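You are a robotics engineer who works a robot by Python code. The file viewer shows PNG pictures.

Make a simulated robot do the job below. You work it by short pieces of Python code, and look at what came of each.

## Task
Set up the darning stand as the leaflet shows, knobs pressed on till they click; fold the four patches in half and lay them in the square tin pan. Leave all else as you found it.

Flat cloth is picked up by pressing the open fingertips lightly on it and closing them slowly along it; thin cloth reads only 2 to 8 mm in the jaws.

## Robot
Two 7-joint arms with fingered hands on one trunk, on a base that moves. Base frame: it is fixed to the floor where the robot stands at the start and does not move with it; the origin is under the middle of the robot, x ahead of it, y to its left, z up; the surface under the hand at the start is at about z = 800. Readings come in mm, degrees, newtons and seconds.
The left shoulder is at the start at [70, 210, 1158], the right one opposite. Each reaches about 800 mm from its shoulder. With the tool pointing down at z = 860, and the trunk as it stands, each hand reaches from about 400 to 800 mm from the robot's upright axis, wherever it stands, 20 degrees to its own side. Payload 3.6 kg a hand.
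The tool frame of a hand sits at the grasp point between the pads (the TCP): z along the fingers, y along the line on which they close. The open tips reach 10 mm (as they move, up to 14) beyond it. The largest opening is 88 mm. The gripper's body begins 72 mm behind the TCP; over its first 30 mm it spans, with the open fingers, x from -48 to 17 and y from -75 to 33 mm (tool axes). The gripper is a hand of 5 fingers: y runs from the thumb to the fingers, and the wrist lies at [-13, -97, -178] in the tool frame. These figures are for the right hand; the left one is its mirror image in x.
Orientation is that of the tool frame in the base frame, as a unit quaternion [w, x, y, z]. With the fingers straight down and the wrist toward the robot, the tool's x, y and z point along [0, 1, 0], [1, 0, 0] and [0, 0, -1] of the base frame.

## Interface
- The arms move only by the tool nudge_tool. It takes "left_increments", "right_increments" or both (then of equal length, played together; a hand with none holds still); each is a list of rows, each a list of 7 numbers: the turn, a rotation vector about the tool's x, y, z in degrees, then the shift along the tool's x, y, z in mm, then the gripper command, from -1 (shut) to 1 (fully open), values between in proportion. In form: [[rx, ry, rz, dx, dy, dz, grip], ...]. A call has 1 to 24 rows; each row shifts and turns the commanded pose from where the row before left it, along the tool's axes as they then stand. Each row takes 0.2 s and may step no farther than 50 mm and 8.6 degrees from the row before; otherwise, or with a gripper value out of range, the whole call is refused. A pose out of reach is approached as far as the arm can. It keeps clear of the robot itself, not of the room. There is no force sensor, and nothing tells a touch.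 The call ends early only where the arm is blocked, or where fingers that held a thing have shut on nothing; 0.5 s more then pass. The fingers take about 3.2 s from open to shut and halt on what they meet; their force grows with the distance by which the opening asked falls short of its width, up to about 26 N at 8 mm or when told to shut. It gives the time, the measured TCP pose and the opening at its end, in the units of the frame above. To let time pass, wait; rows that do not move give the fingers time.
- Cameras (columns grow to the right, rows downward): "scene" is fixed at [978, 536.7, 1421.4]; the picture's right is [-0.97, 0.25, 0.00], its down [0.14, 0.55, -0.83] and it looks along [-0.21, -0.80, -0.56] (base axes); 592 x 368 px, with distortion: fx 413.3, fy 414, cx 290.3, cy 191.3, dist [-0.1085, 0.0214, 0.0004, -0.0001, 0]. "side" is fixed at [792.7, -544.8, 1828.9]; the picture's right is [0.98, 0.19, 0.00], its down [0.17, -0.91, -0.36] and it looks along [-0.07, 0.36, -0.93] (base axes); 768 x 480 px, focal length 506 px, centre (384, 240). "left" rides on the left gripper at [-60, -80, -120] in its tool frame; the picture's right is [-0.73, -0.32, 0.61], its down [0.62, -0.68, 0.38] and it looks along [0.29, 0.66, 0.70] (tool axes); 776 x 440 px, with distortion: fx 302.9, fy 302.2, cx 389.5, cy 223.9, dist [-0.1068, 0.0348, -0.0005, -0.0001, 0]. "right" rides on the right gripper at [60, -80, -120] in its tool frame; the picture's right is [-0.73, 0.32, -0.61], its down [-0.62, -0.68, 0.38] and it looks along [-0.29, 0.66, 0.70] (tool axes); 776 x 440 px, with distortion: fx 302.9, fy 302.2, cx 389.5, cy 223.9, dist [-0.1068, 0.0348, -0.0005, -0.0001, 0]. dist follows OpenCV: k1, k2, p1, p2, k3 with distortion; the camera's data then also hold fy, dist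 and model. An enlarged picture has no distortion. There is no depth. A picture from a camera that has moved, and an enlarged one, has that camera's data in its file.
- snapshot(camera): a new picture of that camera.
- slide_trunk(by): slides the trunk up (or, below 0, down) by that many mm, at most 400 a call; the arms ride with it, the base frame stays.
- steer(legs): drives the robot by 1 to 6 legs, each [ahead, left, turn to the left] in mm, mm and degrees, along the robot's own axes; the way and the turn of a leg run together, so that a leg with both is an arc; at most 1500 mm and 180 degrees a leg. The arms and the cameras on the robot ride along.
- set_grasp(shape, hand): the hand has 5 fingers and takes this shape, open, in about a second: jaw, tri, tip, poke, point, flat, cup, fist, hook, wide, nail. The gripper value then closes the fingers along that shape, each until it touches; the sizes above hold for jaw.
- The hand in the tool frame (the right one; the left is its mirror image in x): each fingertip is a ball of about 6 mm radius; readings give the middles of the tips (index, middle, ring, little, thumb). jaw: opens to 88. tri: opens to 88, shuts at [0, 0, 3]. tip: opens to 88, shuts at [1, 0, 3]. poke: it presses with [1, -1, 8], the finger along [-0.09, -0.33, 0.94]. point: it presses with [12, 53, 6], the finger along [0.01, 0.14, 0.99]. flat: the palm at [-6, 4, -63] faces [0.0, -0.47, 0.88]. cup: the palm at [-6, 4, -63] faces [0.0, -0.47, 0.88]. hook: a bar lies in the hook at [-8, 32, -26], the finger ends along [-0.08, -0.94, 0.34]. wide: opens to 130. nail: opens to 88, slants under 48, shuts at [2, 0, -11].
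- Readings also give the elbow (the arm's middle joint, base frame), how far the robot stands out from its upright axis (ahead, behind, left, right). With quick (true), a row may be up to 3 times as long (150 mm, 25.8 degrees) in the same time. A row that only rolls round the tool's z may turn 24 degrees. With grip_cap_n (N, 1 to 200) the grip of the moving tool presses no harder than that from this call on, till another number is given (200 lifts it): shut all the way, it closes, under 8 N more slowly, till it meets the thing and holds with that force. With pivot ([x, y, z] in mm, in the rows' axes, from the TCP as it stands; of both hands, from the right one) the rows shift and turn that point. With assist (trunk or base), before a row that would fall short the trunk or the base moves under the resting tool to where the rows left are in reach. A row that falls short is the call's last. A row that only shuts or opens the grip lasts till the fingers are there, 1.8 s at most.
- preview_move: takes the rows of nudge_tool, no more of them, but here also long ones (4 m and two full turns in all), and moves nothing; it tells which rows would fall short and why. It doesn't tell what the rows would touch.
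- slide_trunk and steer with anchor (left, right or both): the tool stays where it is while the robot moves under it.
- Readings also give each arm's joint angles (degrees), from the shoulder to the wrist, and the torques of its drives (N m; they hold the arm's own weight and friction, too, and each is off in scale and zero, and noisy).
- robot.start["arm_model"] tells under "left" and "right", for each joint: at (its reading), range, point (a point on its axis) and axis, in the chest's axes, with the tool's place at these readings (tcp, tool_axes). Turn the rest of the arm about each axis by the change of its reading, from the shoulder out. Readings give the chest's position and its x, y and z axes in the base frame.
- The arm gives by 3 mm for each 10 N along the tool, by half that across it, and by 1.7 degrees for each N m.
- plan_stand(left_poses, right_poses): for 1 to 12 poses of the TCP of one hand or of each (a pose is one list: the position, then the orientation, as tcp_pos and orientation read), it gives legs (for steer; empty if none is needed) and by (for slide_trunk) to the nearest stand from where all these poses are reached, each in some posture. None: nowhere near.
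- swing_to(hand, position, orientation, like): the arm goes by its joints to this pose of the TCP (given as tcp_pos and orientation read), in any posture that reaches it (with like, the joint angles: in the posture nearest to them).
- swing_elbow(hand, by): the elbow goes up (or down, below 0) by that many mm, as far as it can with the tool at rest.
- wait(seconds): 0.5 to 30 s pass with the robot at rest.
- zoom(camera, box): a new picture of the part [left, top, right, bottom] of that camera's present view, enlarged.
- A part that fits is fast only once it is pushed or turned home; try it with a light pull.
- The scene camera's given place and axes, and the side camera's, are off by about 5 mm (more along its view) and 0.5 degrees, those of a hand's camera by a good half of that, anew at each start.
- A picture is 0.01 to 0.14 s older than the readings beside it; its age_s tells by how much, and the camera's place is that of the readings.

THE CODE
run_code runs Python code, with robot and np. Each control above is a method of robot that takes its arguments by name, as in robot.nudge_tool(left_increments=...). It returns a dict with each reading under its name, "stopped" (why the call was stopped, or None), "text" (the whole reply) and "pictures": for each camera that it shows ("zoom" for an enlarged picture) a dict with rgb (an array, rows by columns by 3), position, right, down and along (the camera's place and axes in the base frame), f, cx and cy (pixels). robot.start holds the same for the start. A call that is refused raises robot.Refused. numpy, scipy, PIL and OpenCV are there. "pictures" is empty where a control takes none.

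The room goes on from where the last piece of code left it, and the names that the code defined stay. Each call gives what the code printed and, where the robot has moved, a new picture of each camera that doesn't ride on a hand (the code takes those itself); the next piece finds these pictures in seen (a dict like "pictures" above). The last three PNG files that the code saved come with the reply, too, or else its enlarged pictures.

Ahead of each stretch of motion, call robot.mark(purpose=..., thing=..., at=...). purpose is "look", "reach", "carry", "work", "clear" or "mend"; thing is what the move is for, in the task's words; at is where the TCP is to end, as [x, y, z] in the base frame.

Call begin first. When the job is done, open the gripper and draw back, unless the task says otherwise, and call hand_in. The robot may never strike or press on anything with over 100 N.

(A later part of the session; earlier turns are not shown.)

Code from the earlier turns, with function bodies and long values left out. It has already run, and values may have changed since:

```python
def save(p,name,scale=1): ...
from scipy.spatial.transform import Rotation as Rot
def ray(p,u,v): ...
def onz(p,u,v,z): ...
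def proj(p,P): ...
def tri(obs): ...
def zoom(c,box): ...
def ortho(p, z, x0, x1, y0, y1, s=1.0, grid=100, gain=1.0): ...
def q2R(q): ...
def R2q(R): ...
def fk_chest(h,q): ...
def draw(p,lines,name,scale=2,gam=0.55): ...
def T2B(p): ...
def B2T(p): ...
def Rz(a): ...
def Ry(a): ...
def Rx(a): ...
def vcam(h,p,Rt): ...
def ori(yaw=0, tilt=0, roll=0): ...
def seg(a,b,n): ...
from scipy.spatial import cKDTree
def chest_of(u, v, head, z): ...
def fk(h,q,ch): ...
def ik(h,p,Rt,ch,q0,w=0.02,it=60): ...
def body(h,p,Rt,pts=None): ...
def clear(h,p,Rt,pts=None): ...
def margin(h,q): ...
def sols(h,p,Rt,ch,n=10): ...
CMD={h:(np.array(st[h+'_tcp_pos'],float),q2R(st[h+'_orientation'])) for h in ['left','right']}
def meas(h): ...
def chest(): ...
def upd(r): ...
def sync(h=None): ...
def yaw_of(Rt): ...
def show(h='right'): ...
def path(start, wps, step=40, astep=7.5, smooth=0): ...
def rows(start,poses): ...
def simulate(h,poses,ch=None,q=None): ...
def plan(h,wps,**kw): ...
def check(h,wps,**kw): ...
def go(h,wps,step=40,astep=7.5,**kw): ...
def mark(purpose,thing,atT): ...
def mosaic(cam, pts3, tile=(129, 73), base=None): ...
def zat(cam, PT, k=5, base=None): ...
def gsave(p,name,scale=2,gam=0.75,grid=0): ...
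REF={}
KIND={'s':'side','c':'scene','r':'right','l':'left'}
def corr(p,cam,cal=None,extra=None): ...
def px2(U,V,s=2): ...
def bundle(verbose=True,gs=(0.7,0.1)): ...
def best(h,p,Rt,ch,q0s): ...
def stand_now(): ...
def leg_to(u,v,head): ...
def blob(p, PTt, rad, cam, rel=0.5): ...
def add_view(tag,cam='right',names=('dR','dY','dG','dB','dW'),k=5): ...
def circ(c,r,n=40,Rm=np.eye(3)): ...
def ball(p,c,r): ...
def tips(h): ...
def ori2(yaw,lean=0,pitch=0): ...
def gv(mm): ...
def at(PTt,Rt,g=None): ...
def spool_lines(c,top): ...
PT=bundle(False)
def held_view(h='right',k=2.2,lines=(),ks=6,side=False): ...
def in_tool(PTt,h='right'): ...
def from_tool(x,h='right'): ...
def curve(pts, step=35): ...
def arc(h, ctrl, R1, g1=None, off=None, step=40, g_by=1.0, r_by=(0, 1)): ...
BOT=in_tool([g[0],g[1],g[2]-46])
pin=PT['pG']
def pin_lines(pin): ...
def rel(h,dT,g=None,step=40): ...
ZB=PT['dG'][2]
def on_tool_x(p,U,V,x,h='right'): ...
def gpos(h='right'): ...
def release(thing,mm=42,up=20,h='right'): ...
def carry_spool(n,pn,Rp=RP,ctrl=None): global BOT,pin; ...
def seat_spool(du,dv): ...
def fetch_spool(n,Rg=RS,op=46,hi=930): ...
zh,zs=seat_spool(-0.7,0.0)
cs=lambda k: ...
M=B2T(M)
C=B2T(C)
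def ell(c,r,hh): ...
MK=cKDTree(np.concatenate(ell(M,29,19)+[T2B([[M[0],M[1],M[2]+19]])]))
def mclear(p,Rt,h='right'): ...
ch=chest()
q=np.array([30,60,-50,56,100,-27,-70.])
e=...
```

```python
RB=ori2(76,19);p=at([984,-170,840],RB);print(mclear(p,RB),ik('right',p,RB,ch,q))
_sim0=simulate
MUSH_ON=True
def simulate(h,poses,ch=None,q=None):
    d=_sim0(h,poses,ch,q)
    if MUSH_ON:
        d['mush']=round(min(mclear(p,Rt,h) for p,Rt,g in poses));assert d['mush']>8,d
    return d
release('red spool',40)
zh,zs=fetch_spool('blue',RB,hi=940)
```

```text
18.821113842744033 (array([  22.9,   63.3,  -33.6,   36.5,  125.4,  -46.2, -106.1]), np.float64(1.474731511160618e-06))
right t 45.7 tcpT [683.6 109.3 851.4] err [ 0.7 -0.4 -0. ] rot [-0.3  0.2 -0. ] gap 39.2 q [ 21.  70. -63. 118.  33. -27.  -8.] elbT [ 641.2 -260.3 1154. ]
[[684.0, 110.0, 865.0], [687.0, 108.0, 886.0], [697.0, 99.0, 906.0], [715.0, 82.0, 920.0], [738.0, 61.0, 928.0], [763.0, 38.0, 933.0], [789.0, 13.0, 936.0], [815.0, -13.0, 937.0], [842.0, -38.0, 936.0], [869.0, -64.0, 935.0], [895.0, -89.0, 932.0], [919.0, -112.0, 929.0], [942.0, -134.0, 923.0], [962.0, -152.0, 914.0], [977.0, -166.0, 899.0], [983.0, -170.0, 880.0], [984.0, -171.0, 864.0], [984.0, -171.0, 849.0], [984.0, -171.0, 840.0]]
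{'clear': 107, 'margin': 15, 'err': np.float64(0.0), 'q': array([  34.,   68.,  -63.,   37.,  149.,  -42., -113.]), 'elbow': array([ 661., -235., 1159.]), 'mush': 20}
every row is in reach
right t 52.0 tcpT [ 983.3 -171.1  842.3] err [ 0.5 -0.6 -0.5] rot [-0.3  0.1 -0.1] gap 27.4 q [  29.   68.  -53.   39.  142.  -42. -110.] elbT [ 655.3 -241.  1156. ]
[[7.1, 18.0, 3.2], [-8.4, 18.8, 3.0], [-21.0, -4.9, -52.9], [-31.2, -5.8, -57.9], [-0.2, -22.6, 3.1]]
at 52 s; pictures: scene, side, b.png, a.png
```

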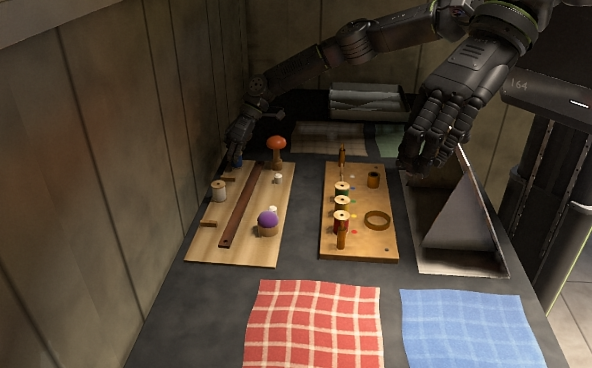

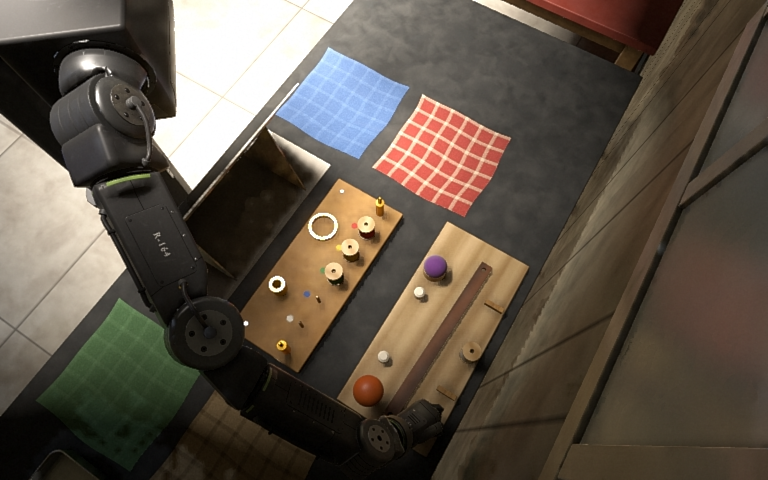

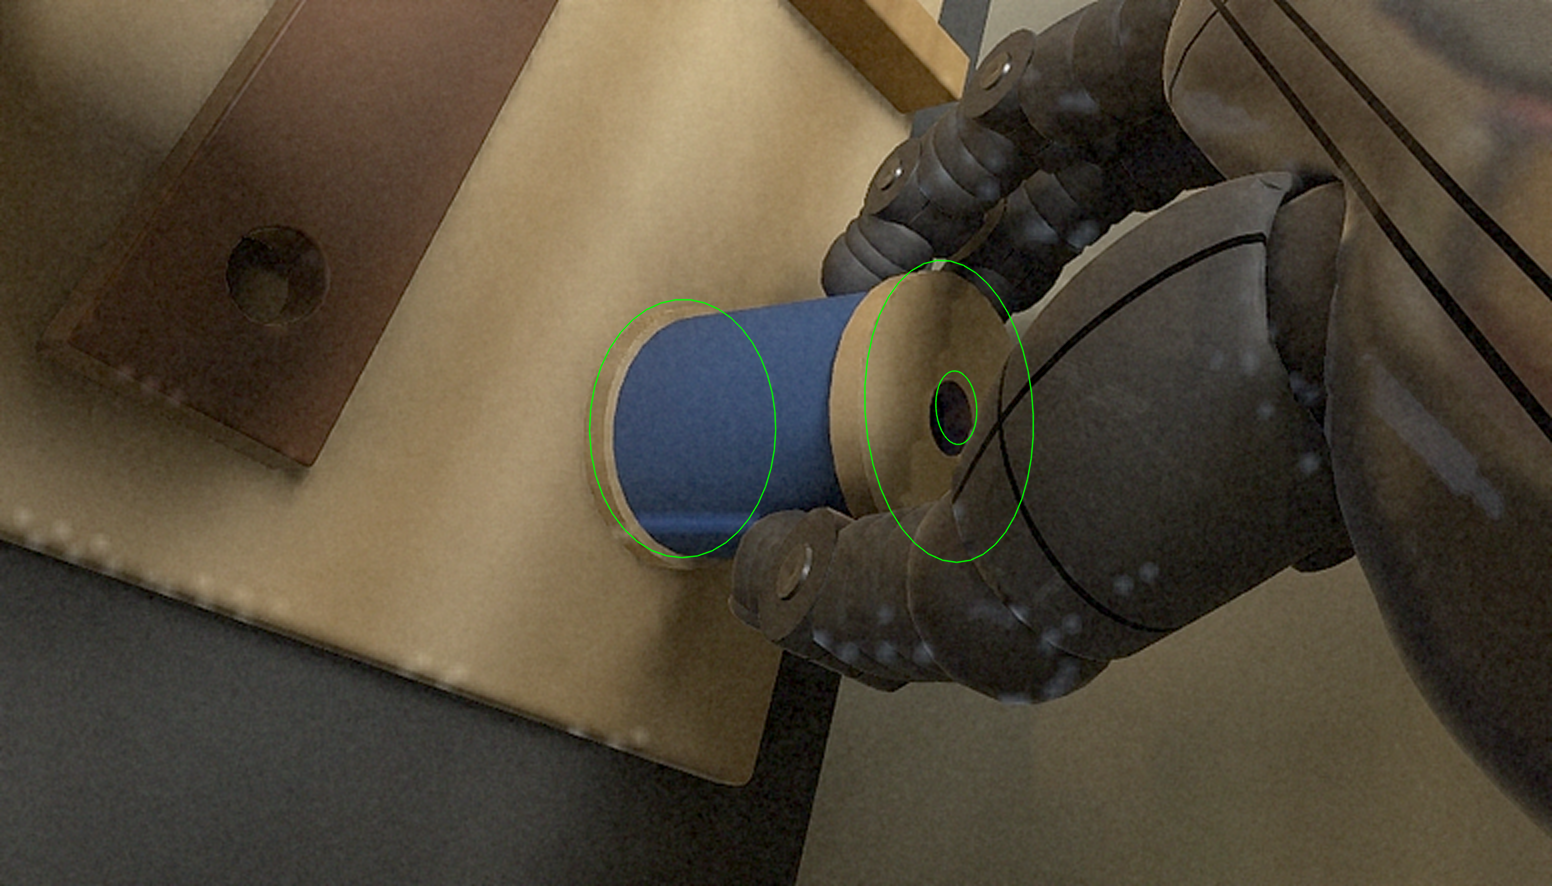

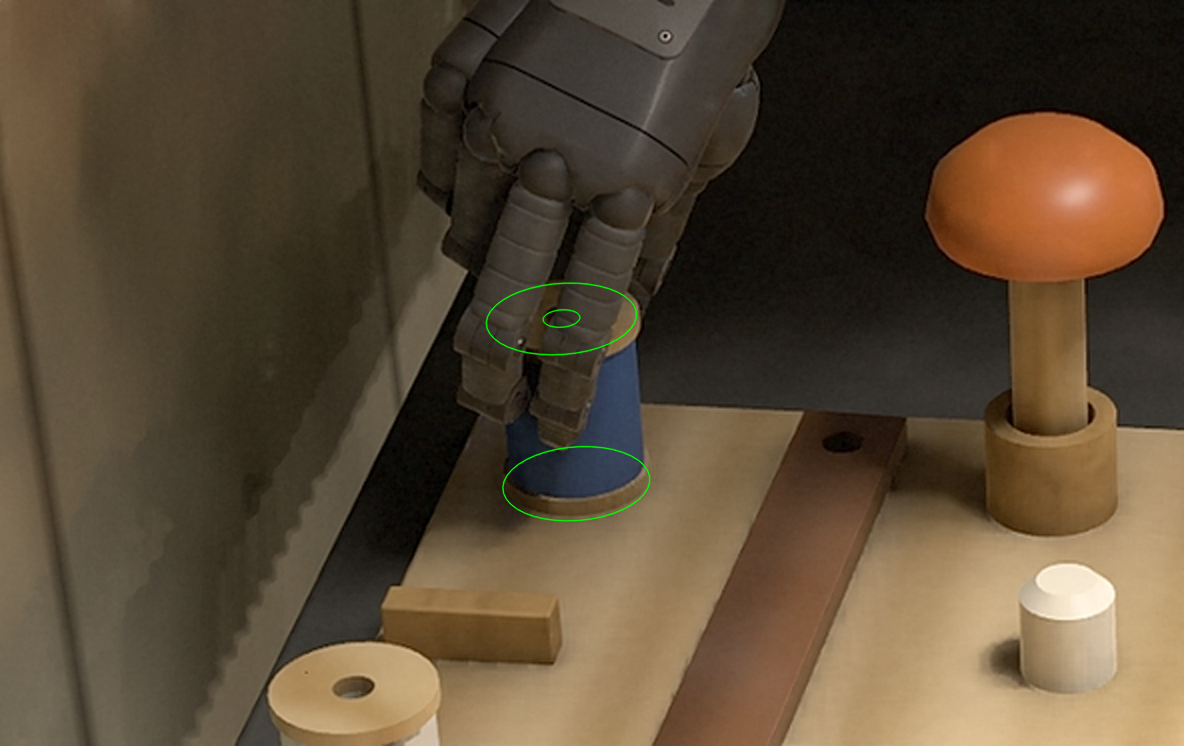

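```python
PT['blue']=PT['blue']+[-0.1,-1.0,0]
s=PT['blue'];pn=PT['pB']
zh,zs=carry_spool('blue','pB',ori2(76,19),ctrl=[[s[0],s[1],905],[s[0]-5,-70,925],[860,-30,915],[pn[0]+10,pn[1],905],[pn[0],pn[1],900],[pn[0]+.3,pn[1]+.8,pn[2]+5]])
```

```text
[[983.0, -170.0, 823.0], [982.0, -163.0, 845.0], [977.0, -149.0, 869.0], [963.0, -128.0, 889.0], [939.0, -106.0, 901.0], [907.0, -88.0, 908.0], [871.0, -75.0, 910.0], [833.0, -68.0, 910.0], [796.0, -64.0, 908.0], [761.0, -64.0, 904.0], [729.0, -65.0, 899.0], [702.0, -68.0, 892.0], [684.0, -70.0, 877.0], [682.0, -70.0, 860.0]]
{'clear': 80, 'margin': 8, 'err': np.float64(0.0), 'q': array([  70.,  106., -125.,  134.,   -9.,  -23.,   50.]), 'elbow': array([ 565., -356., 1274.]), 'mush': 32}
every row is in reach
right t 56.0 tcpT [681.8 -70.2 897.4] err [-0.  -0.1  0.5] rot [-0.3  0.1 -0.1] gap 27.0 q [  71.  106. -126.  134.   -7.  -23.   48.] elbT [ 560.8 -358.2 1274. ]
bottom - pin [0.2 0.5 5.5]
at 56 s; pictures: scene, side, b.png, a.png
```

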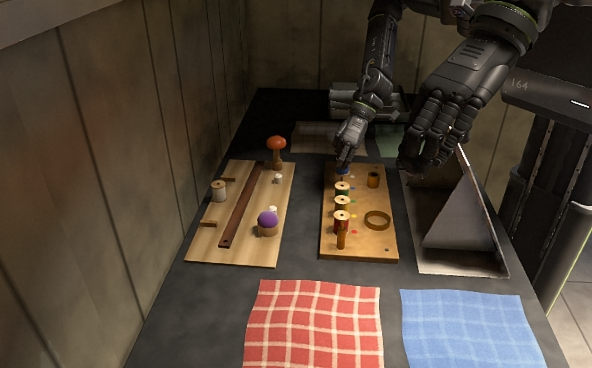

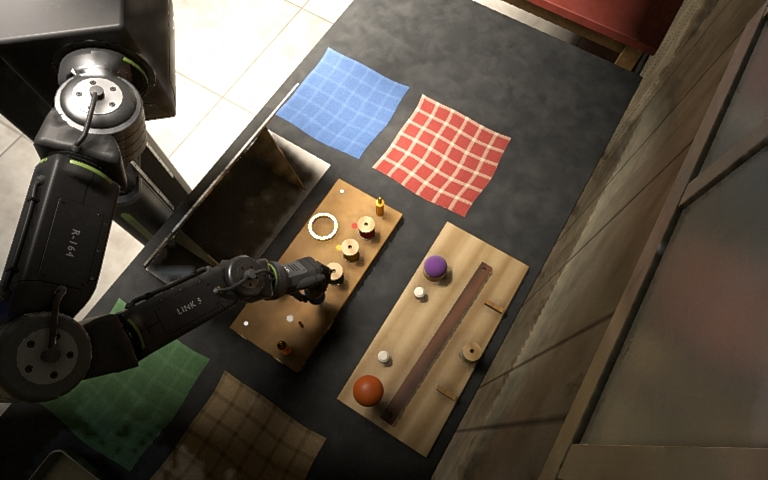

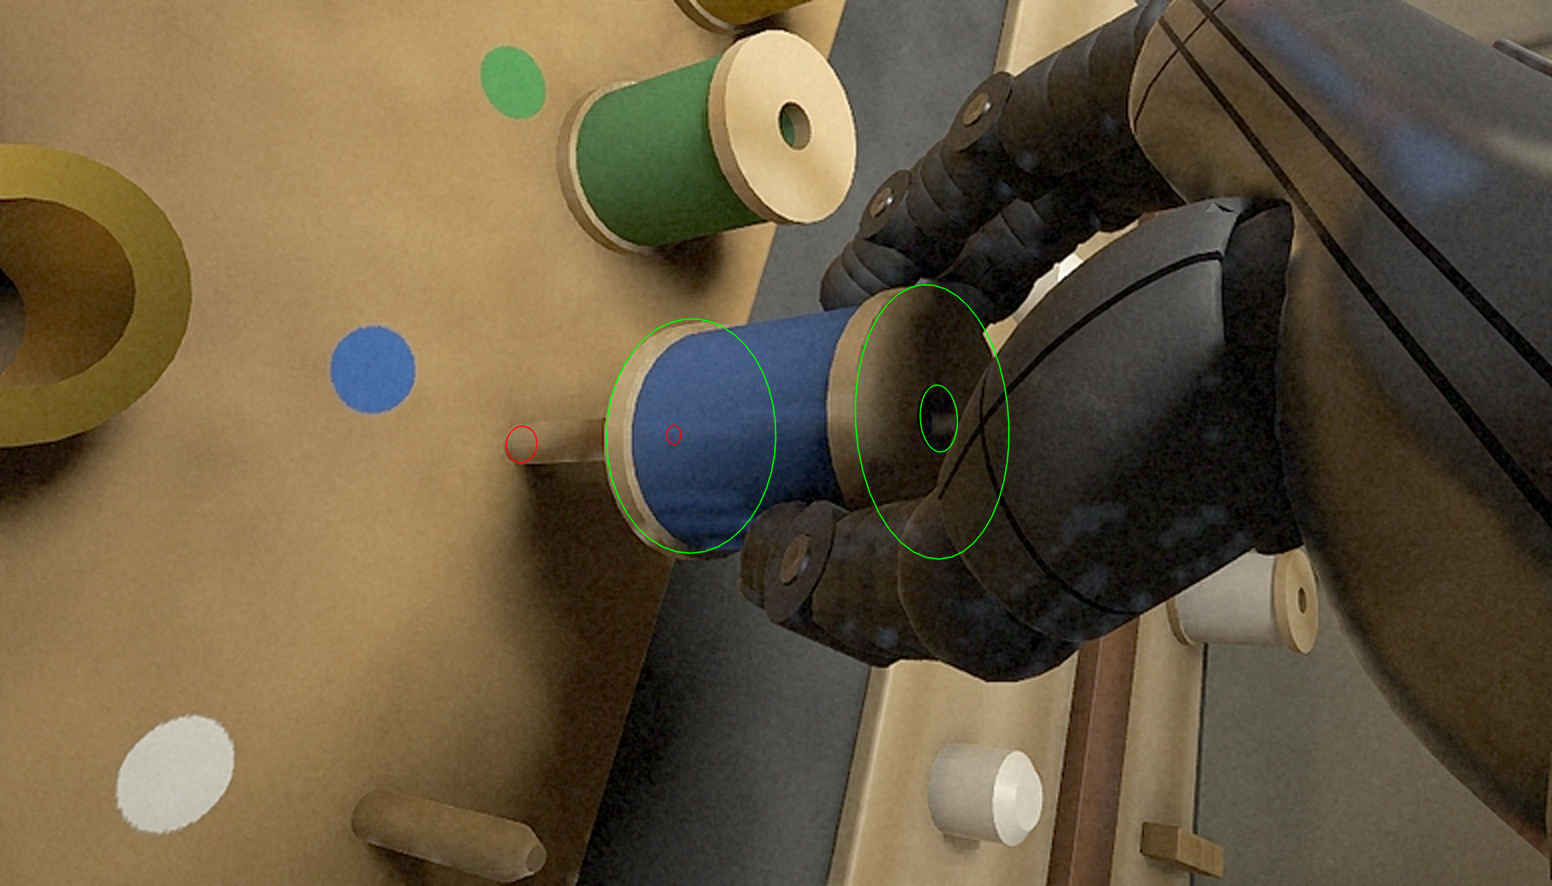

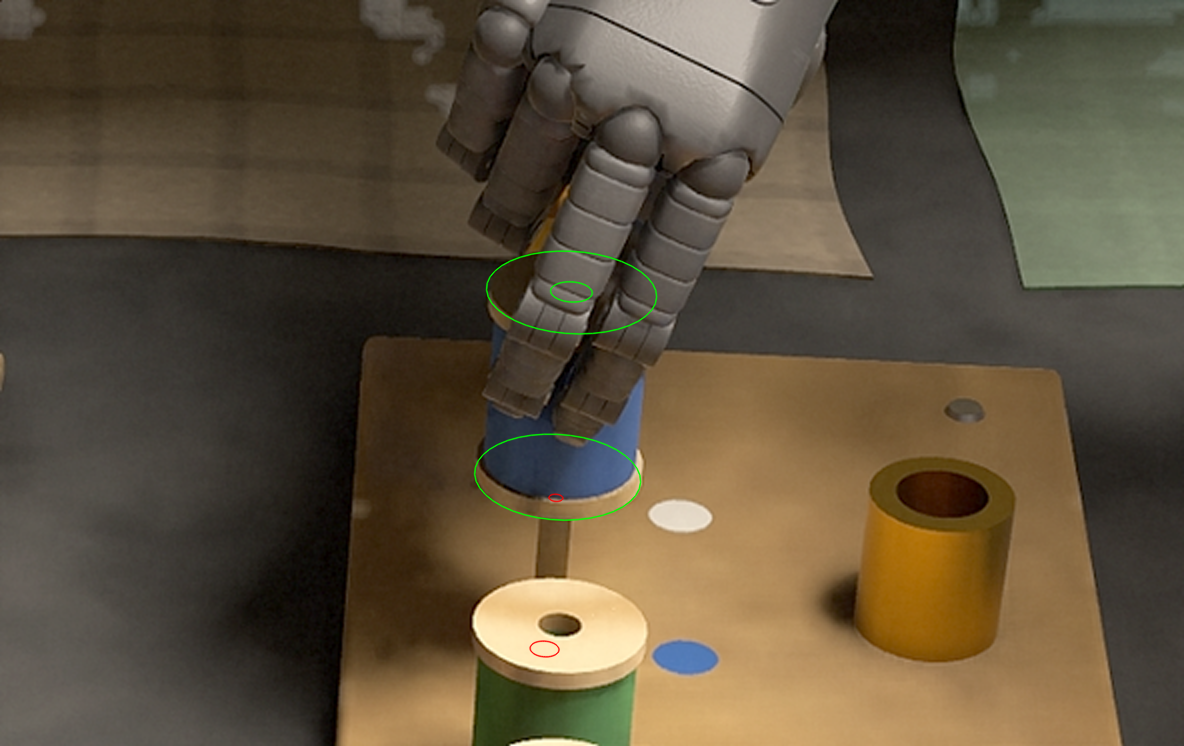

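```python
zh,zs=seat_spool(0.2,0.7)
```

```text
right t 58.0 tcpT [682.5 -70.1 852.1] err [ 0.5 -0.8  0.2] rot [-0.3  0.1 -0.1] gap 25.9 q [  73.   97. -136.  127.  -29.  -26.   71.] elbT [ 596.8 -334.9 1254. ]
bottom [682.7 -70.7 815.6]
at 58 s; pictures: scene, side, b.png, a.png
```

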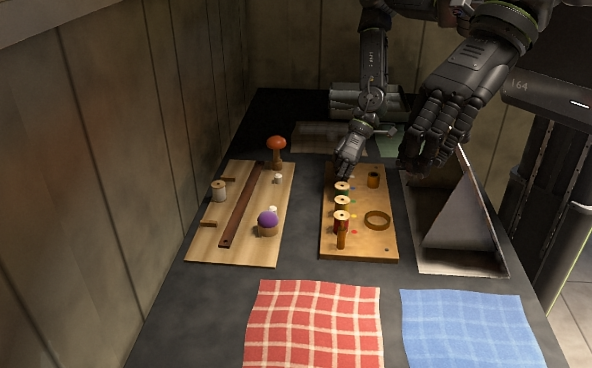

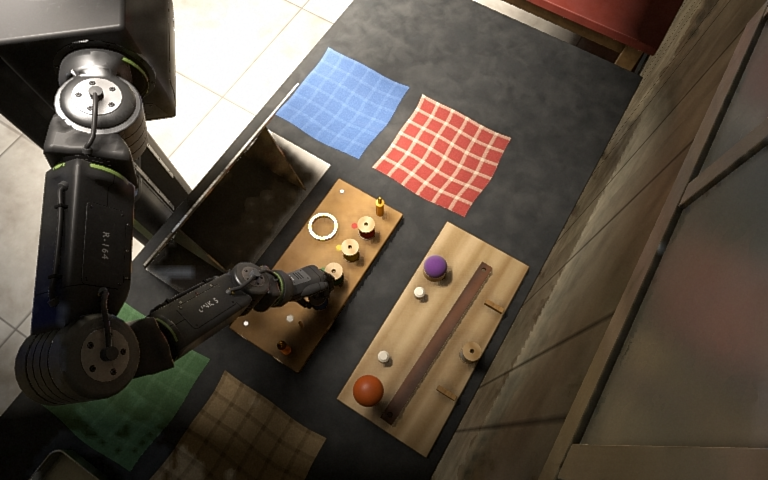

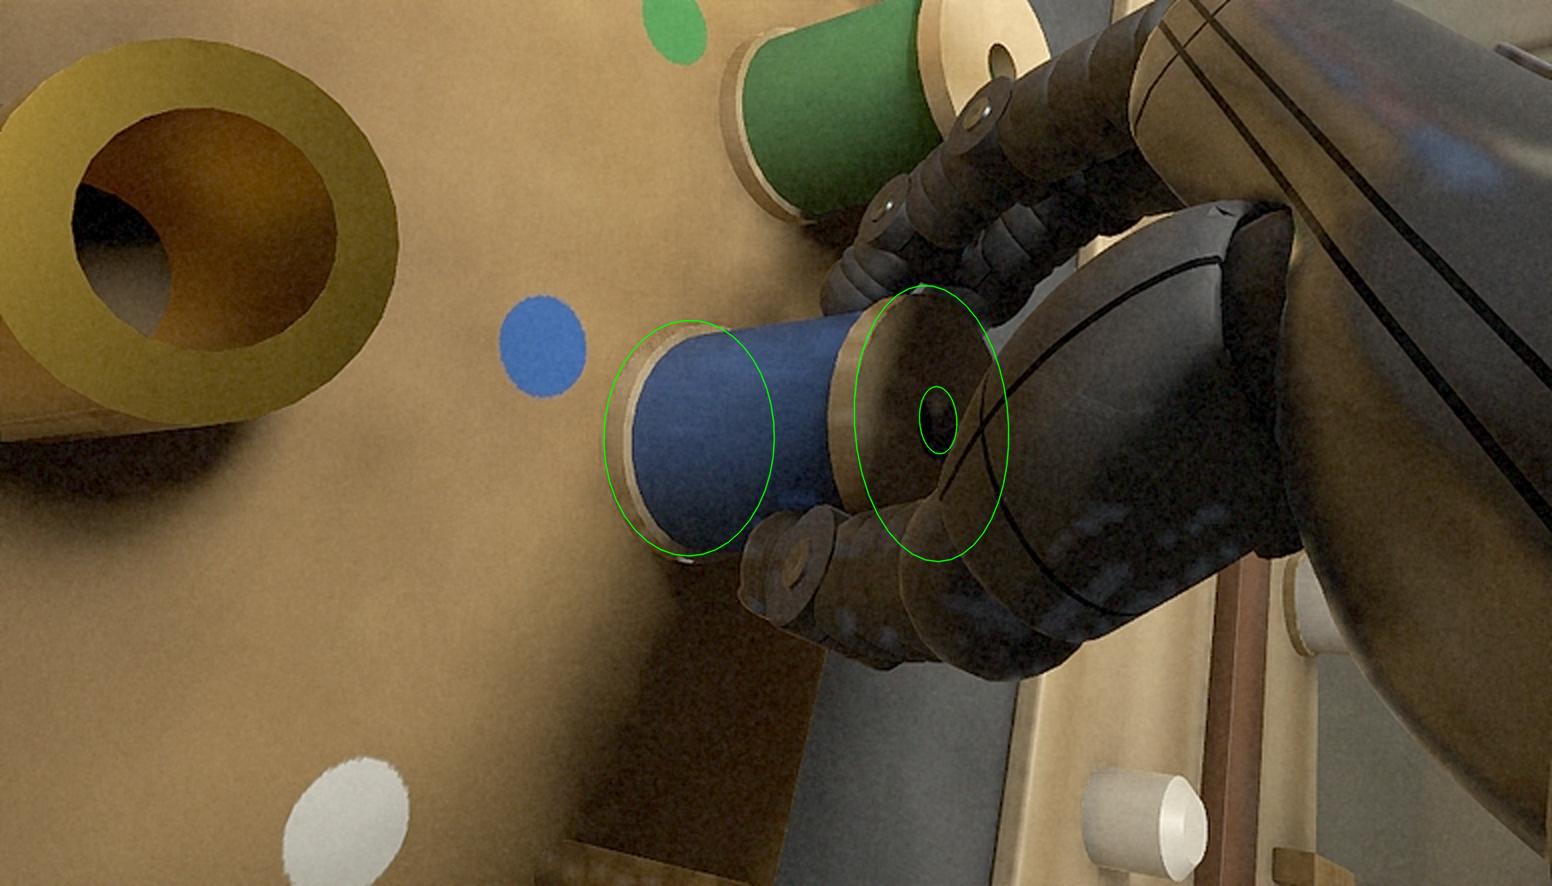

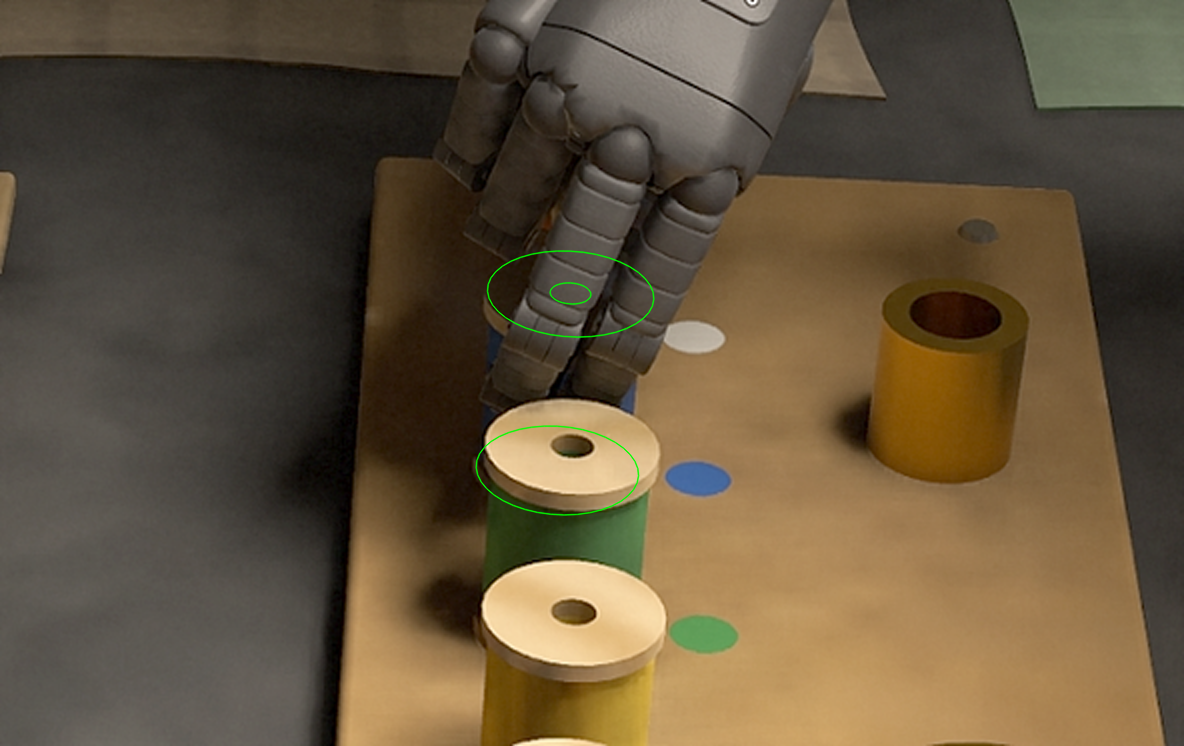

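```python
release('blue spool',39)
RW=ori2(76,23)
zh,zs=fetch_spool('white',RW,hi=935)
```

```text
right t 59.6 tcpT [682.5 -70.1 851.8] err [ 0.5 -0.8 -0.1] rot [-0.3  0.1 -0.1] gap 38.2 q [  73.   97. -136.  127.  -29.  -26.   71.] elbT [ 596.8 -334.9 1254. ]
[[683.0, -69.0, 866.0], [687.0, -69.0, 887.0], [702.0, -66.0, 909.0], [729.0, -60.0, 922.0], [761.0, -54.0, 928.0], [796.0, -46.0, 931.0], [831.0, -39.0, 932.0], [867.0, -31.0, 931.0], [901.0, -24.0, 928.0], [934.0, -17.0, 923.0], [963.0, -11.0, 914.0], [984.0, -7.0, 900.0], [992.0, -5.0, 880.0], [993.0, -5.0, 864.0], [993.0, -5.0, 849.0], [993.0, -5.0, 840.0]]
{'clear': 80, 'margin': 11, 'err': np.float64(0.0), 'q': array([ 41.,  59., -61.,  53., 108., -26., -75.]), 'elbow': array([ 674., -193., 1142.]), 'mush': 66}
every row is in reach
right t 65.4 tcpT [992.9  -5.  842.6] err [ 0.7 -0.4 -0.1] rot [-0.1  0.2  0.2] gap 27.7 q [ 39.  60. -58.  54. 106. -27. -73.] elbT [ 671.8 -197.3 1141. ]
[[6.3, 19.4, 3.9], [-7.1, 19.5, 3.4], [-21.2, -6.2, -53.7], [-30.6, -4.3, -58.2], [0.4, -21.1, 1.7]]
at 65 s; pictures: scene, side, b.png, a.png
```

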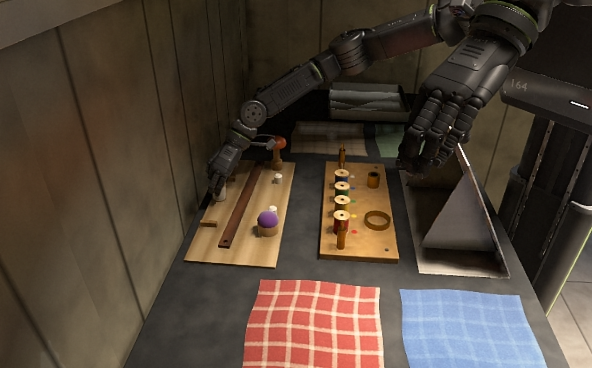

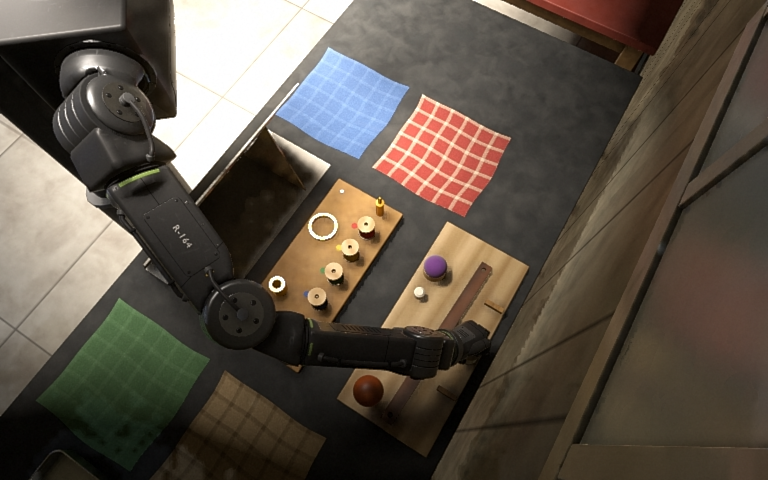

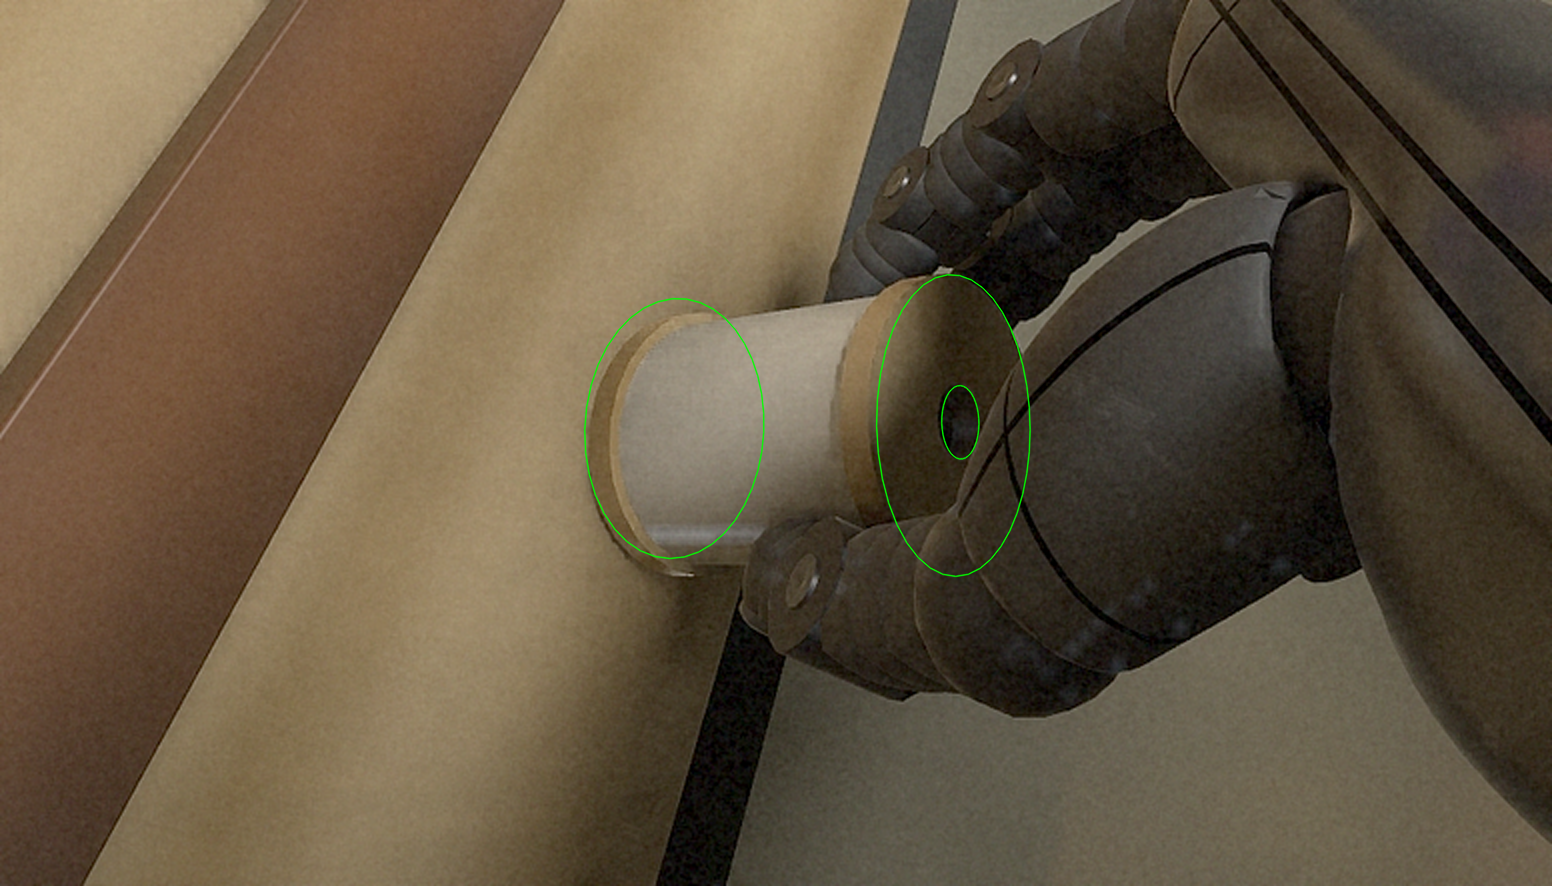

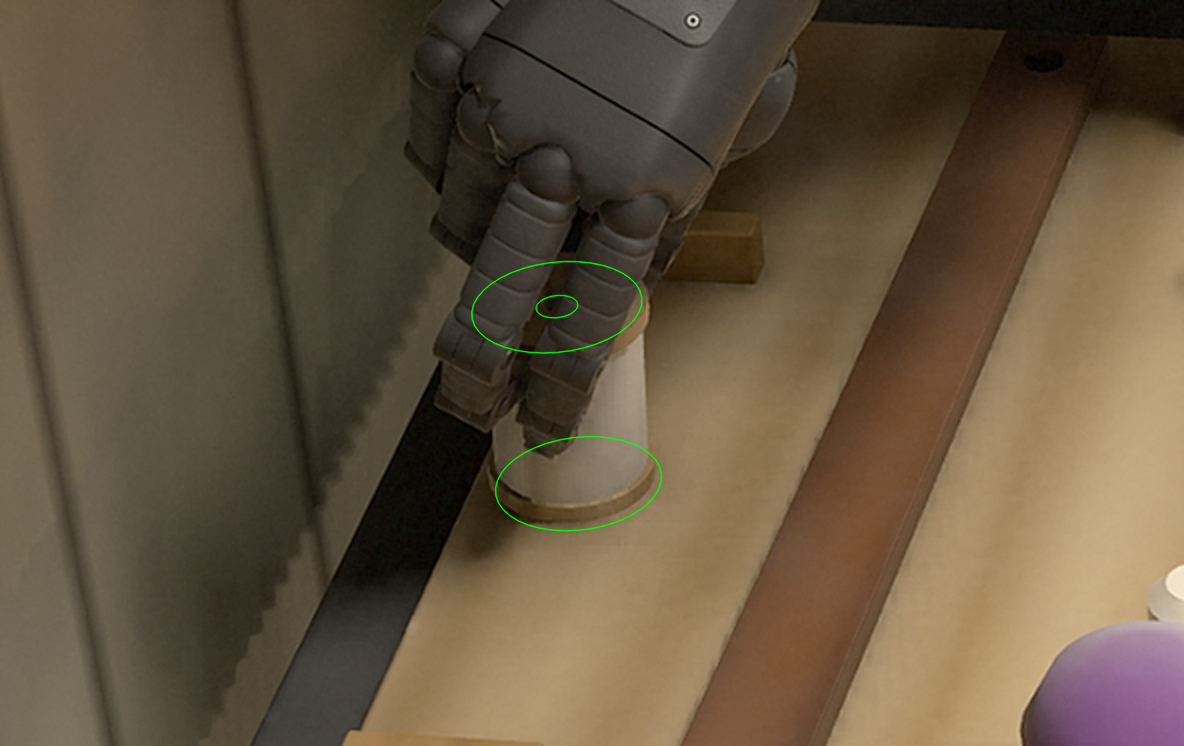

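```python
def upright(axisT,R_now,dyaw=0):
    a=T2B(np.asarray(axisT,float)/np.linalg.norm(axisT));c=np.cross(a,[0,0,1])
    return Rz(dyaw)@Rot.from_rotvec(c/np.linalg.norm(c)*np.arcsin(np.linalg.norm(c))).as_matrix()@R_now
PT['white']=PT['white']+[1.5,-2.0,0.5]
s=PT['white'];pn=PT['pW']
Rp=upright([-2.8,1.5,46],CMD['right'][1],-2)
zh,zs=carry_spool('white','pW',Rp,ctrl=[[s[0],s[1],900],[s[0]-10,s[1],915],[790,-40,910],[pn[0]+15,pn[1],905],[pn[0],pn[1],900],[pn[0],pn[1]+.8,pn[2]+5]])
```

```text
[[994.0, -7.0, 823.0], [992.0, -7.0, 846.0], [980.0, -9.0, 871.0], [954.0, -16.0, 889.0], [922.0, -25.0, 898.0], [887.0, -36.0, 903.0], [851.0, -49.0, 905.0], [816.0, -63.0, 906.0], [782.0, -79.0, 905.0], [750.0, -94.0, 903.0], [722.0, -109.0, 899.0], [699.0, -122.0, 892.0], [684.0, -130.0, 877.0], [682.0, -130.0, 860.0]]
{'clear': 77, 'margin': 12, 'err': np.float64(0.0), 'q': array([  77.,  119., -132.,  130.,   -0.,  -10.,   34.]), 'elbow': array([ 498., -383., 1277.]), 'mush': 61}
every row is in reach
right t 68.8 tcpT [ 682.2 -129.9  898.7] err [ 0.3 -0.1  1.8] rot [-0.1  0.1  0.1] gap 27.7 q [  77.  120. -131.  130.    1.  -10.   33.] elbT [ 495.7 -384.  1280. ]
bottom - pin [0.3 0.7 6.8]
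at 69 s; pictures: scene, side, b.png, a.png
```

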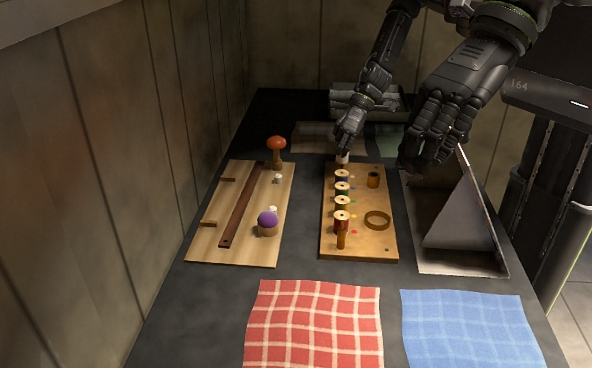

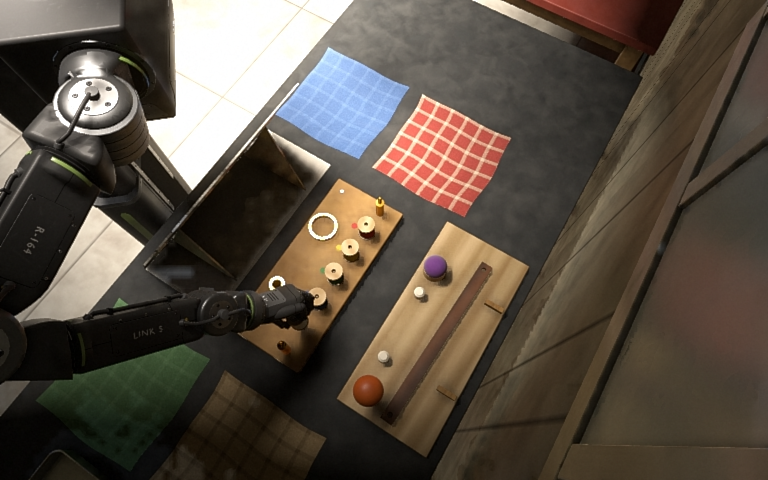

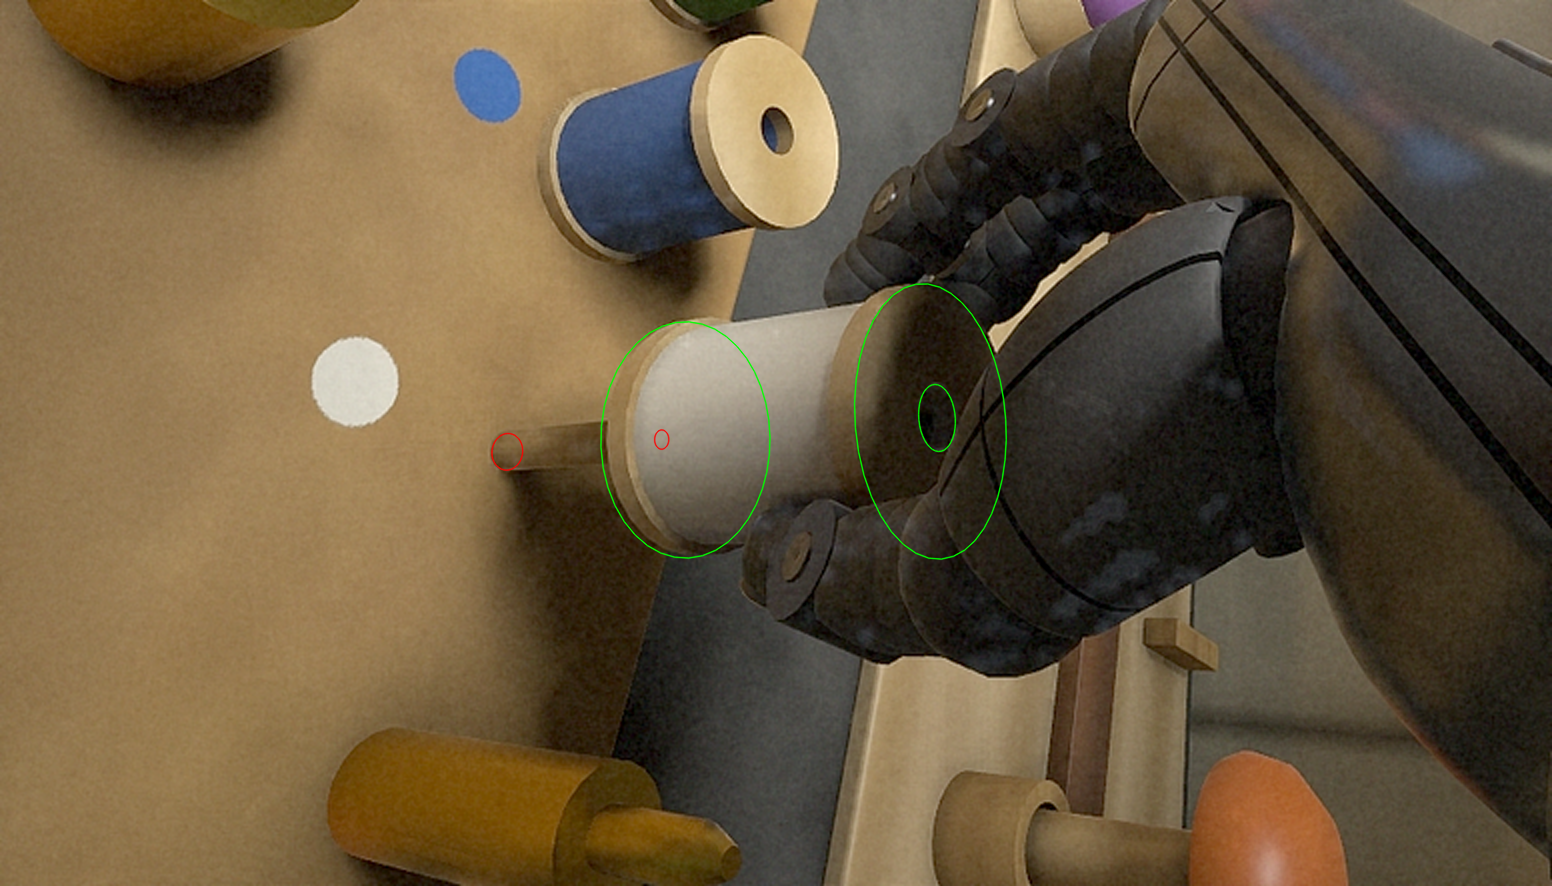

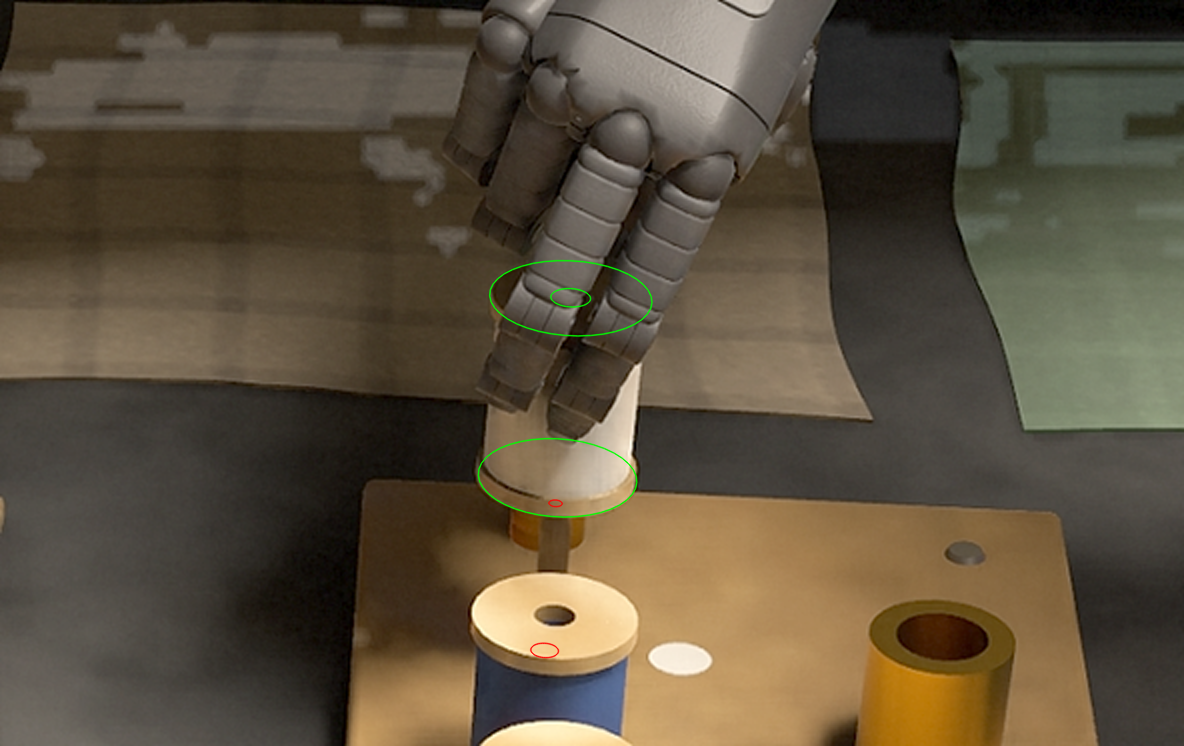

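```python
def cmd_pt(x,h='right'): return B2T(CMD[h][0]+CMD[h][1]@np.asarray(x))
def seat_spool(du,dv):
    dz=cmd_pt(BOT)[2]-ZB
    go('right',[rel('right',[du,dv,-3],step=5),rel('right',[du,dv,-12],step=5),rel('right',[du,dv,-dz+5],step=10),rel('right',[du,dv,-dz],step=5)])
    b=from_tool(BOT);print('bottom',b)
    return held_view(k=2.0,lines=spool_lines(pin,ZB+46))
zh,zs=seat_spool(-0.4,0.0)
```

```text
right t 70.7 tcpT [ 681.4 -130.1  854.2] err [-0.1 -0.3  1.9] rot [-0.2  0.1  0.1] gap 27.7 q [  88.  115. -147.  123.  -22.  -11.   53.] elbT [ 511.6 -378.  1247. ]
bottom [ 681.  -130.8  817.8]
at 71 s; pictures: scene, side, b.png, a.png
```

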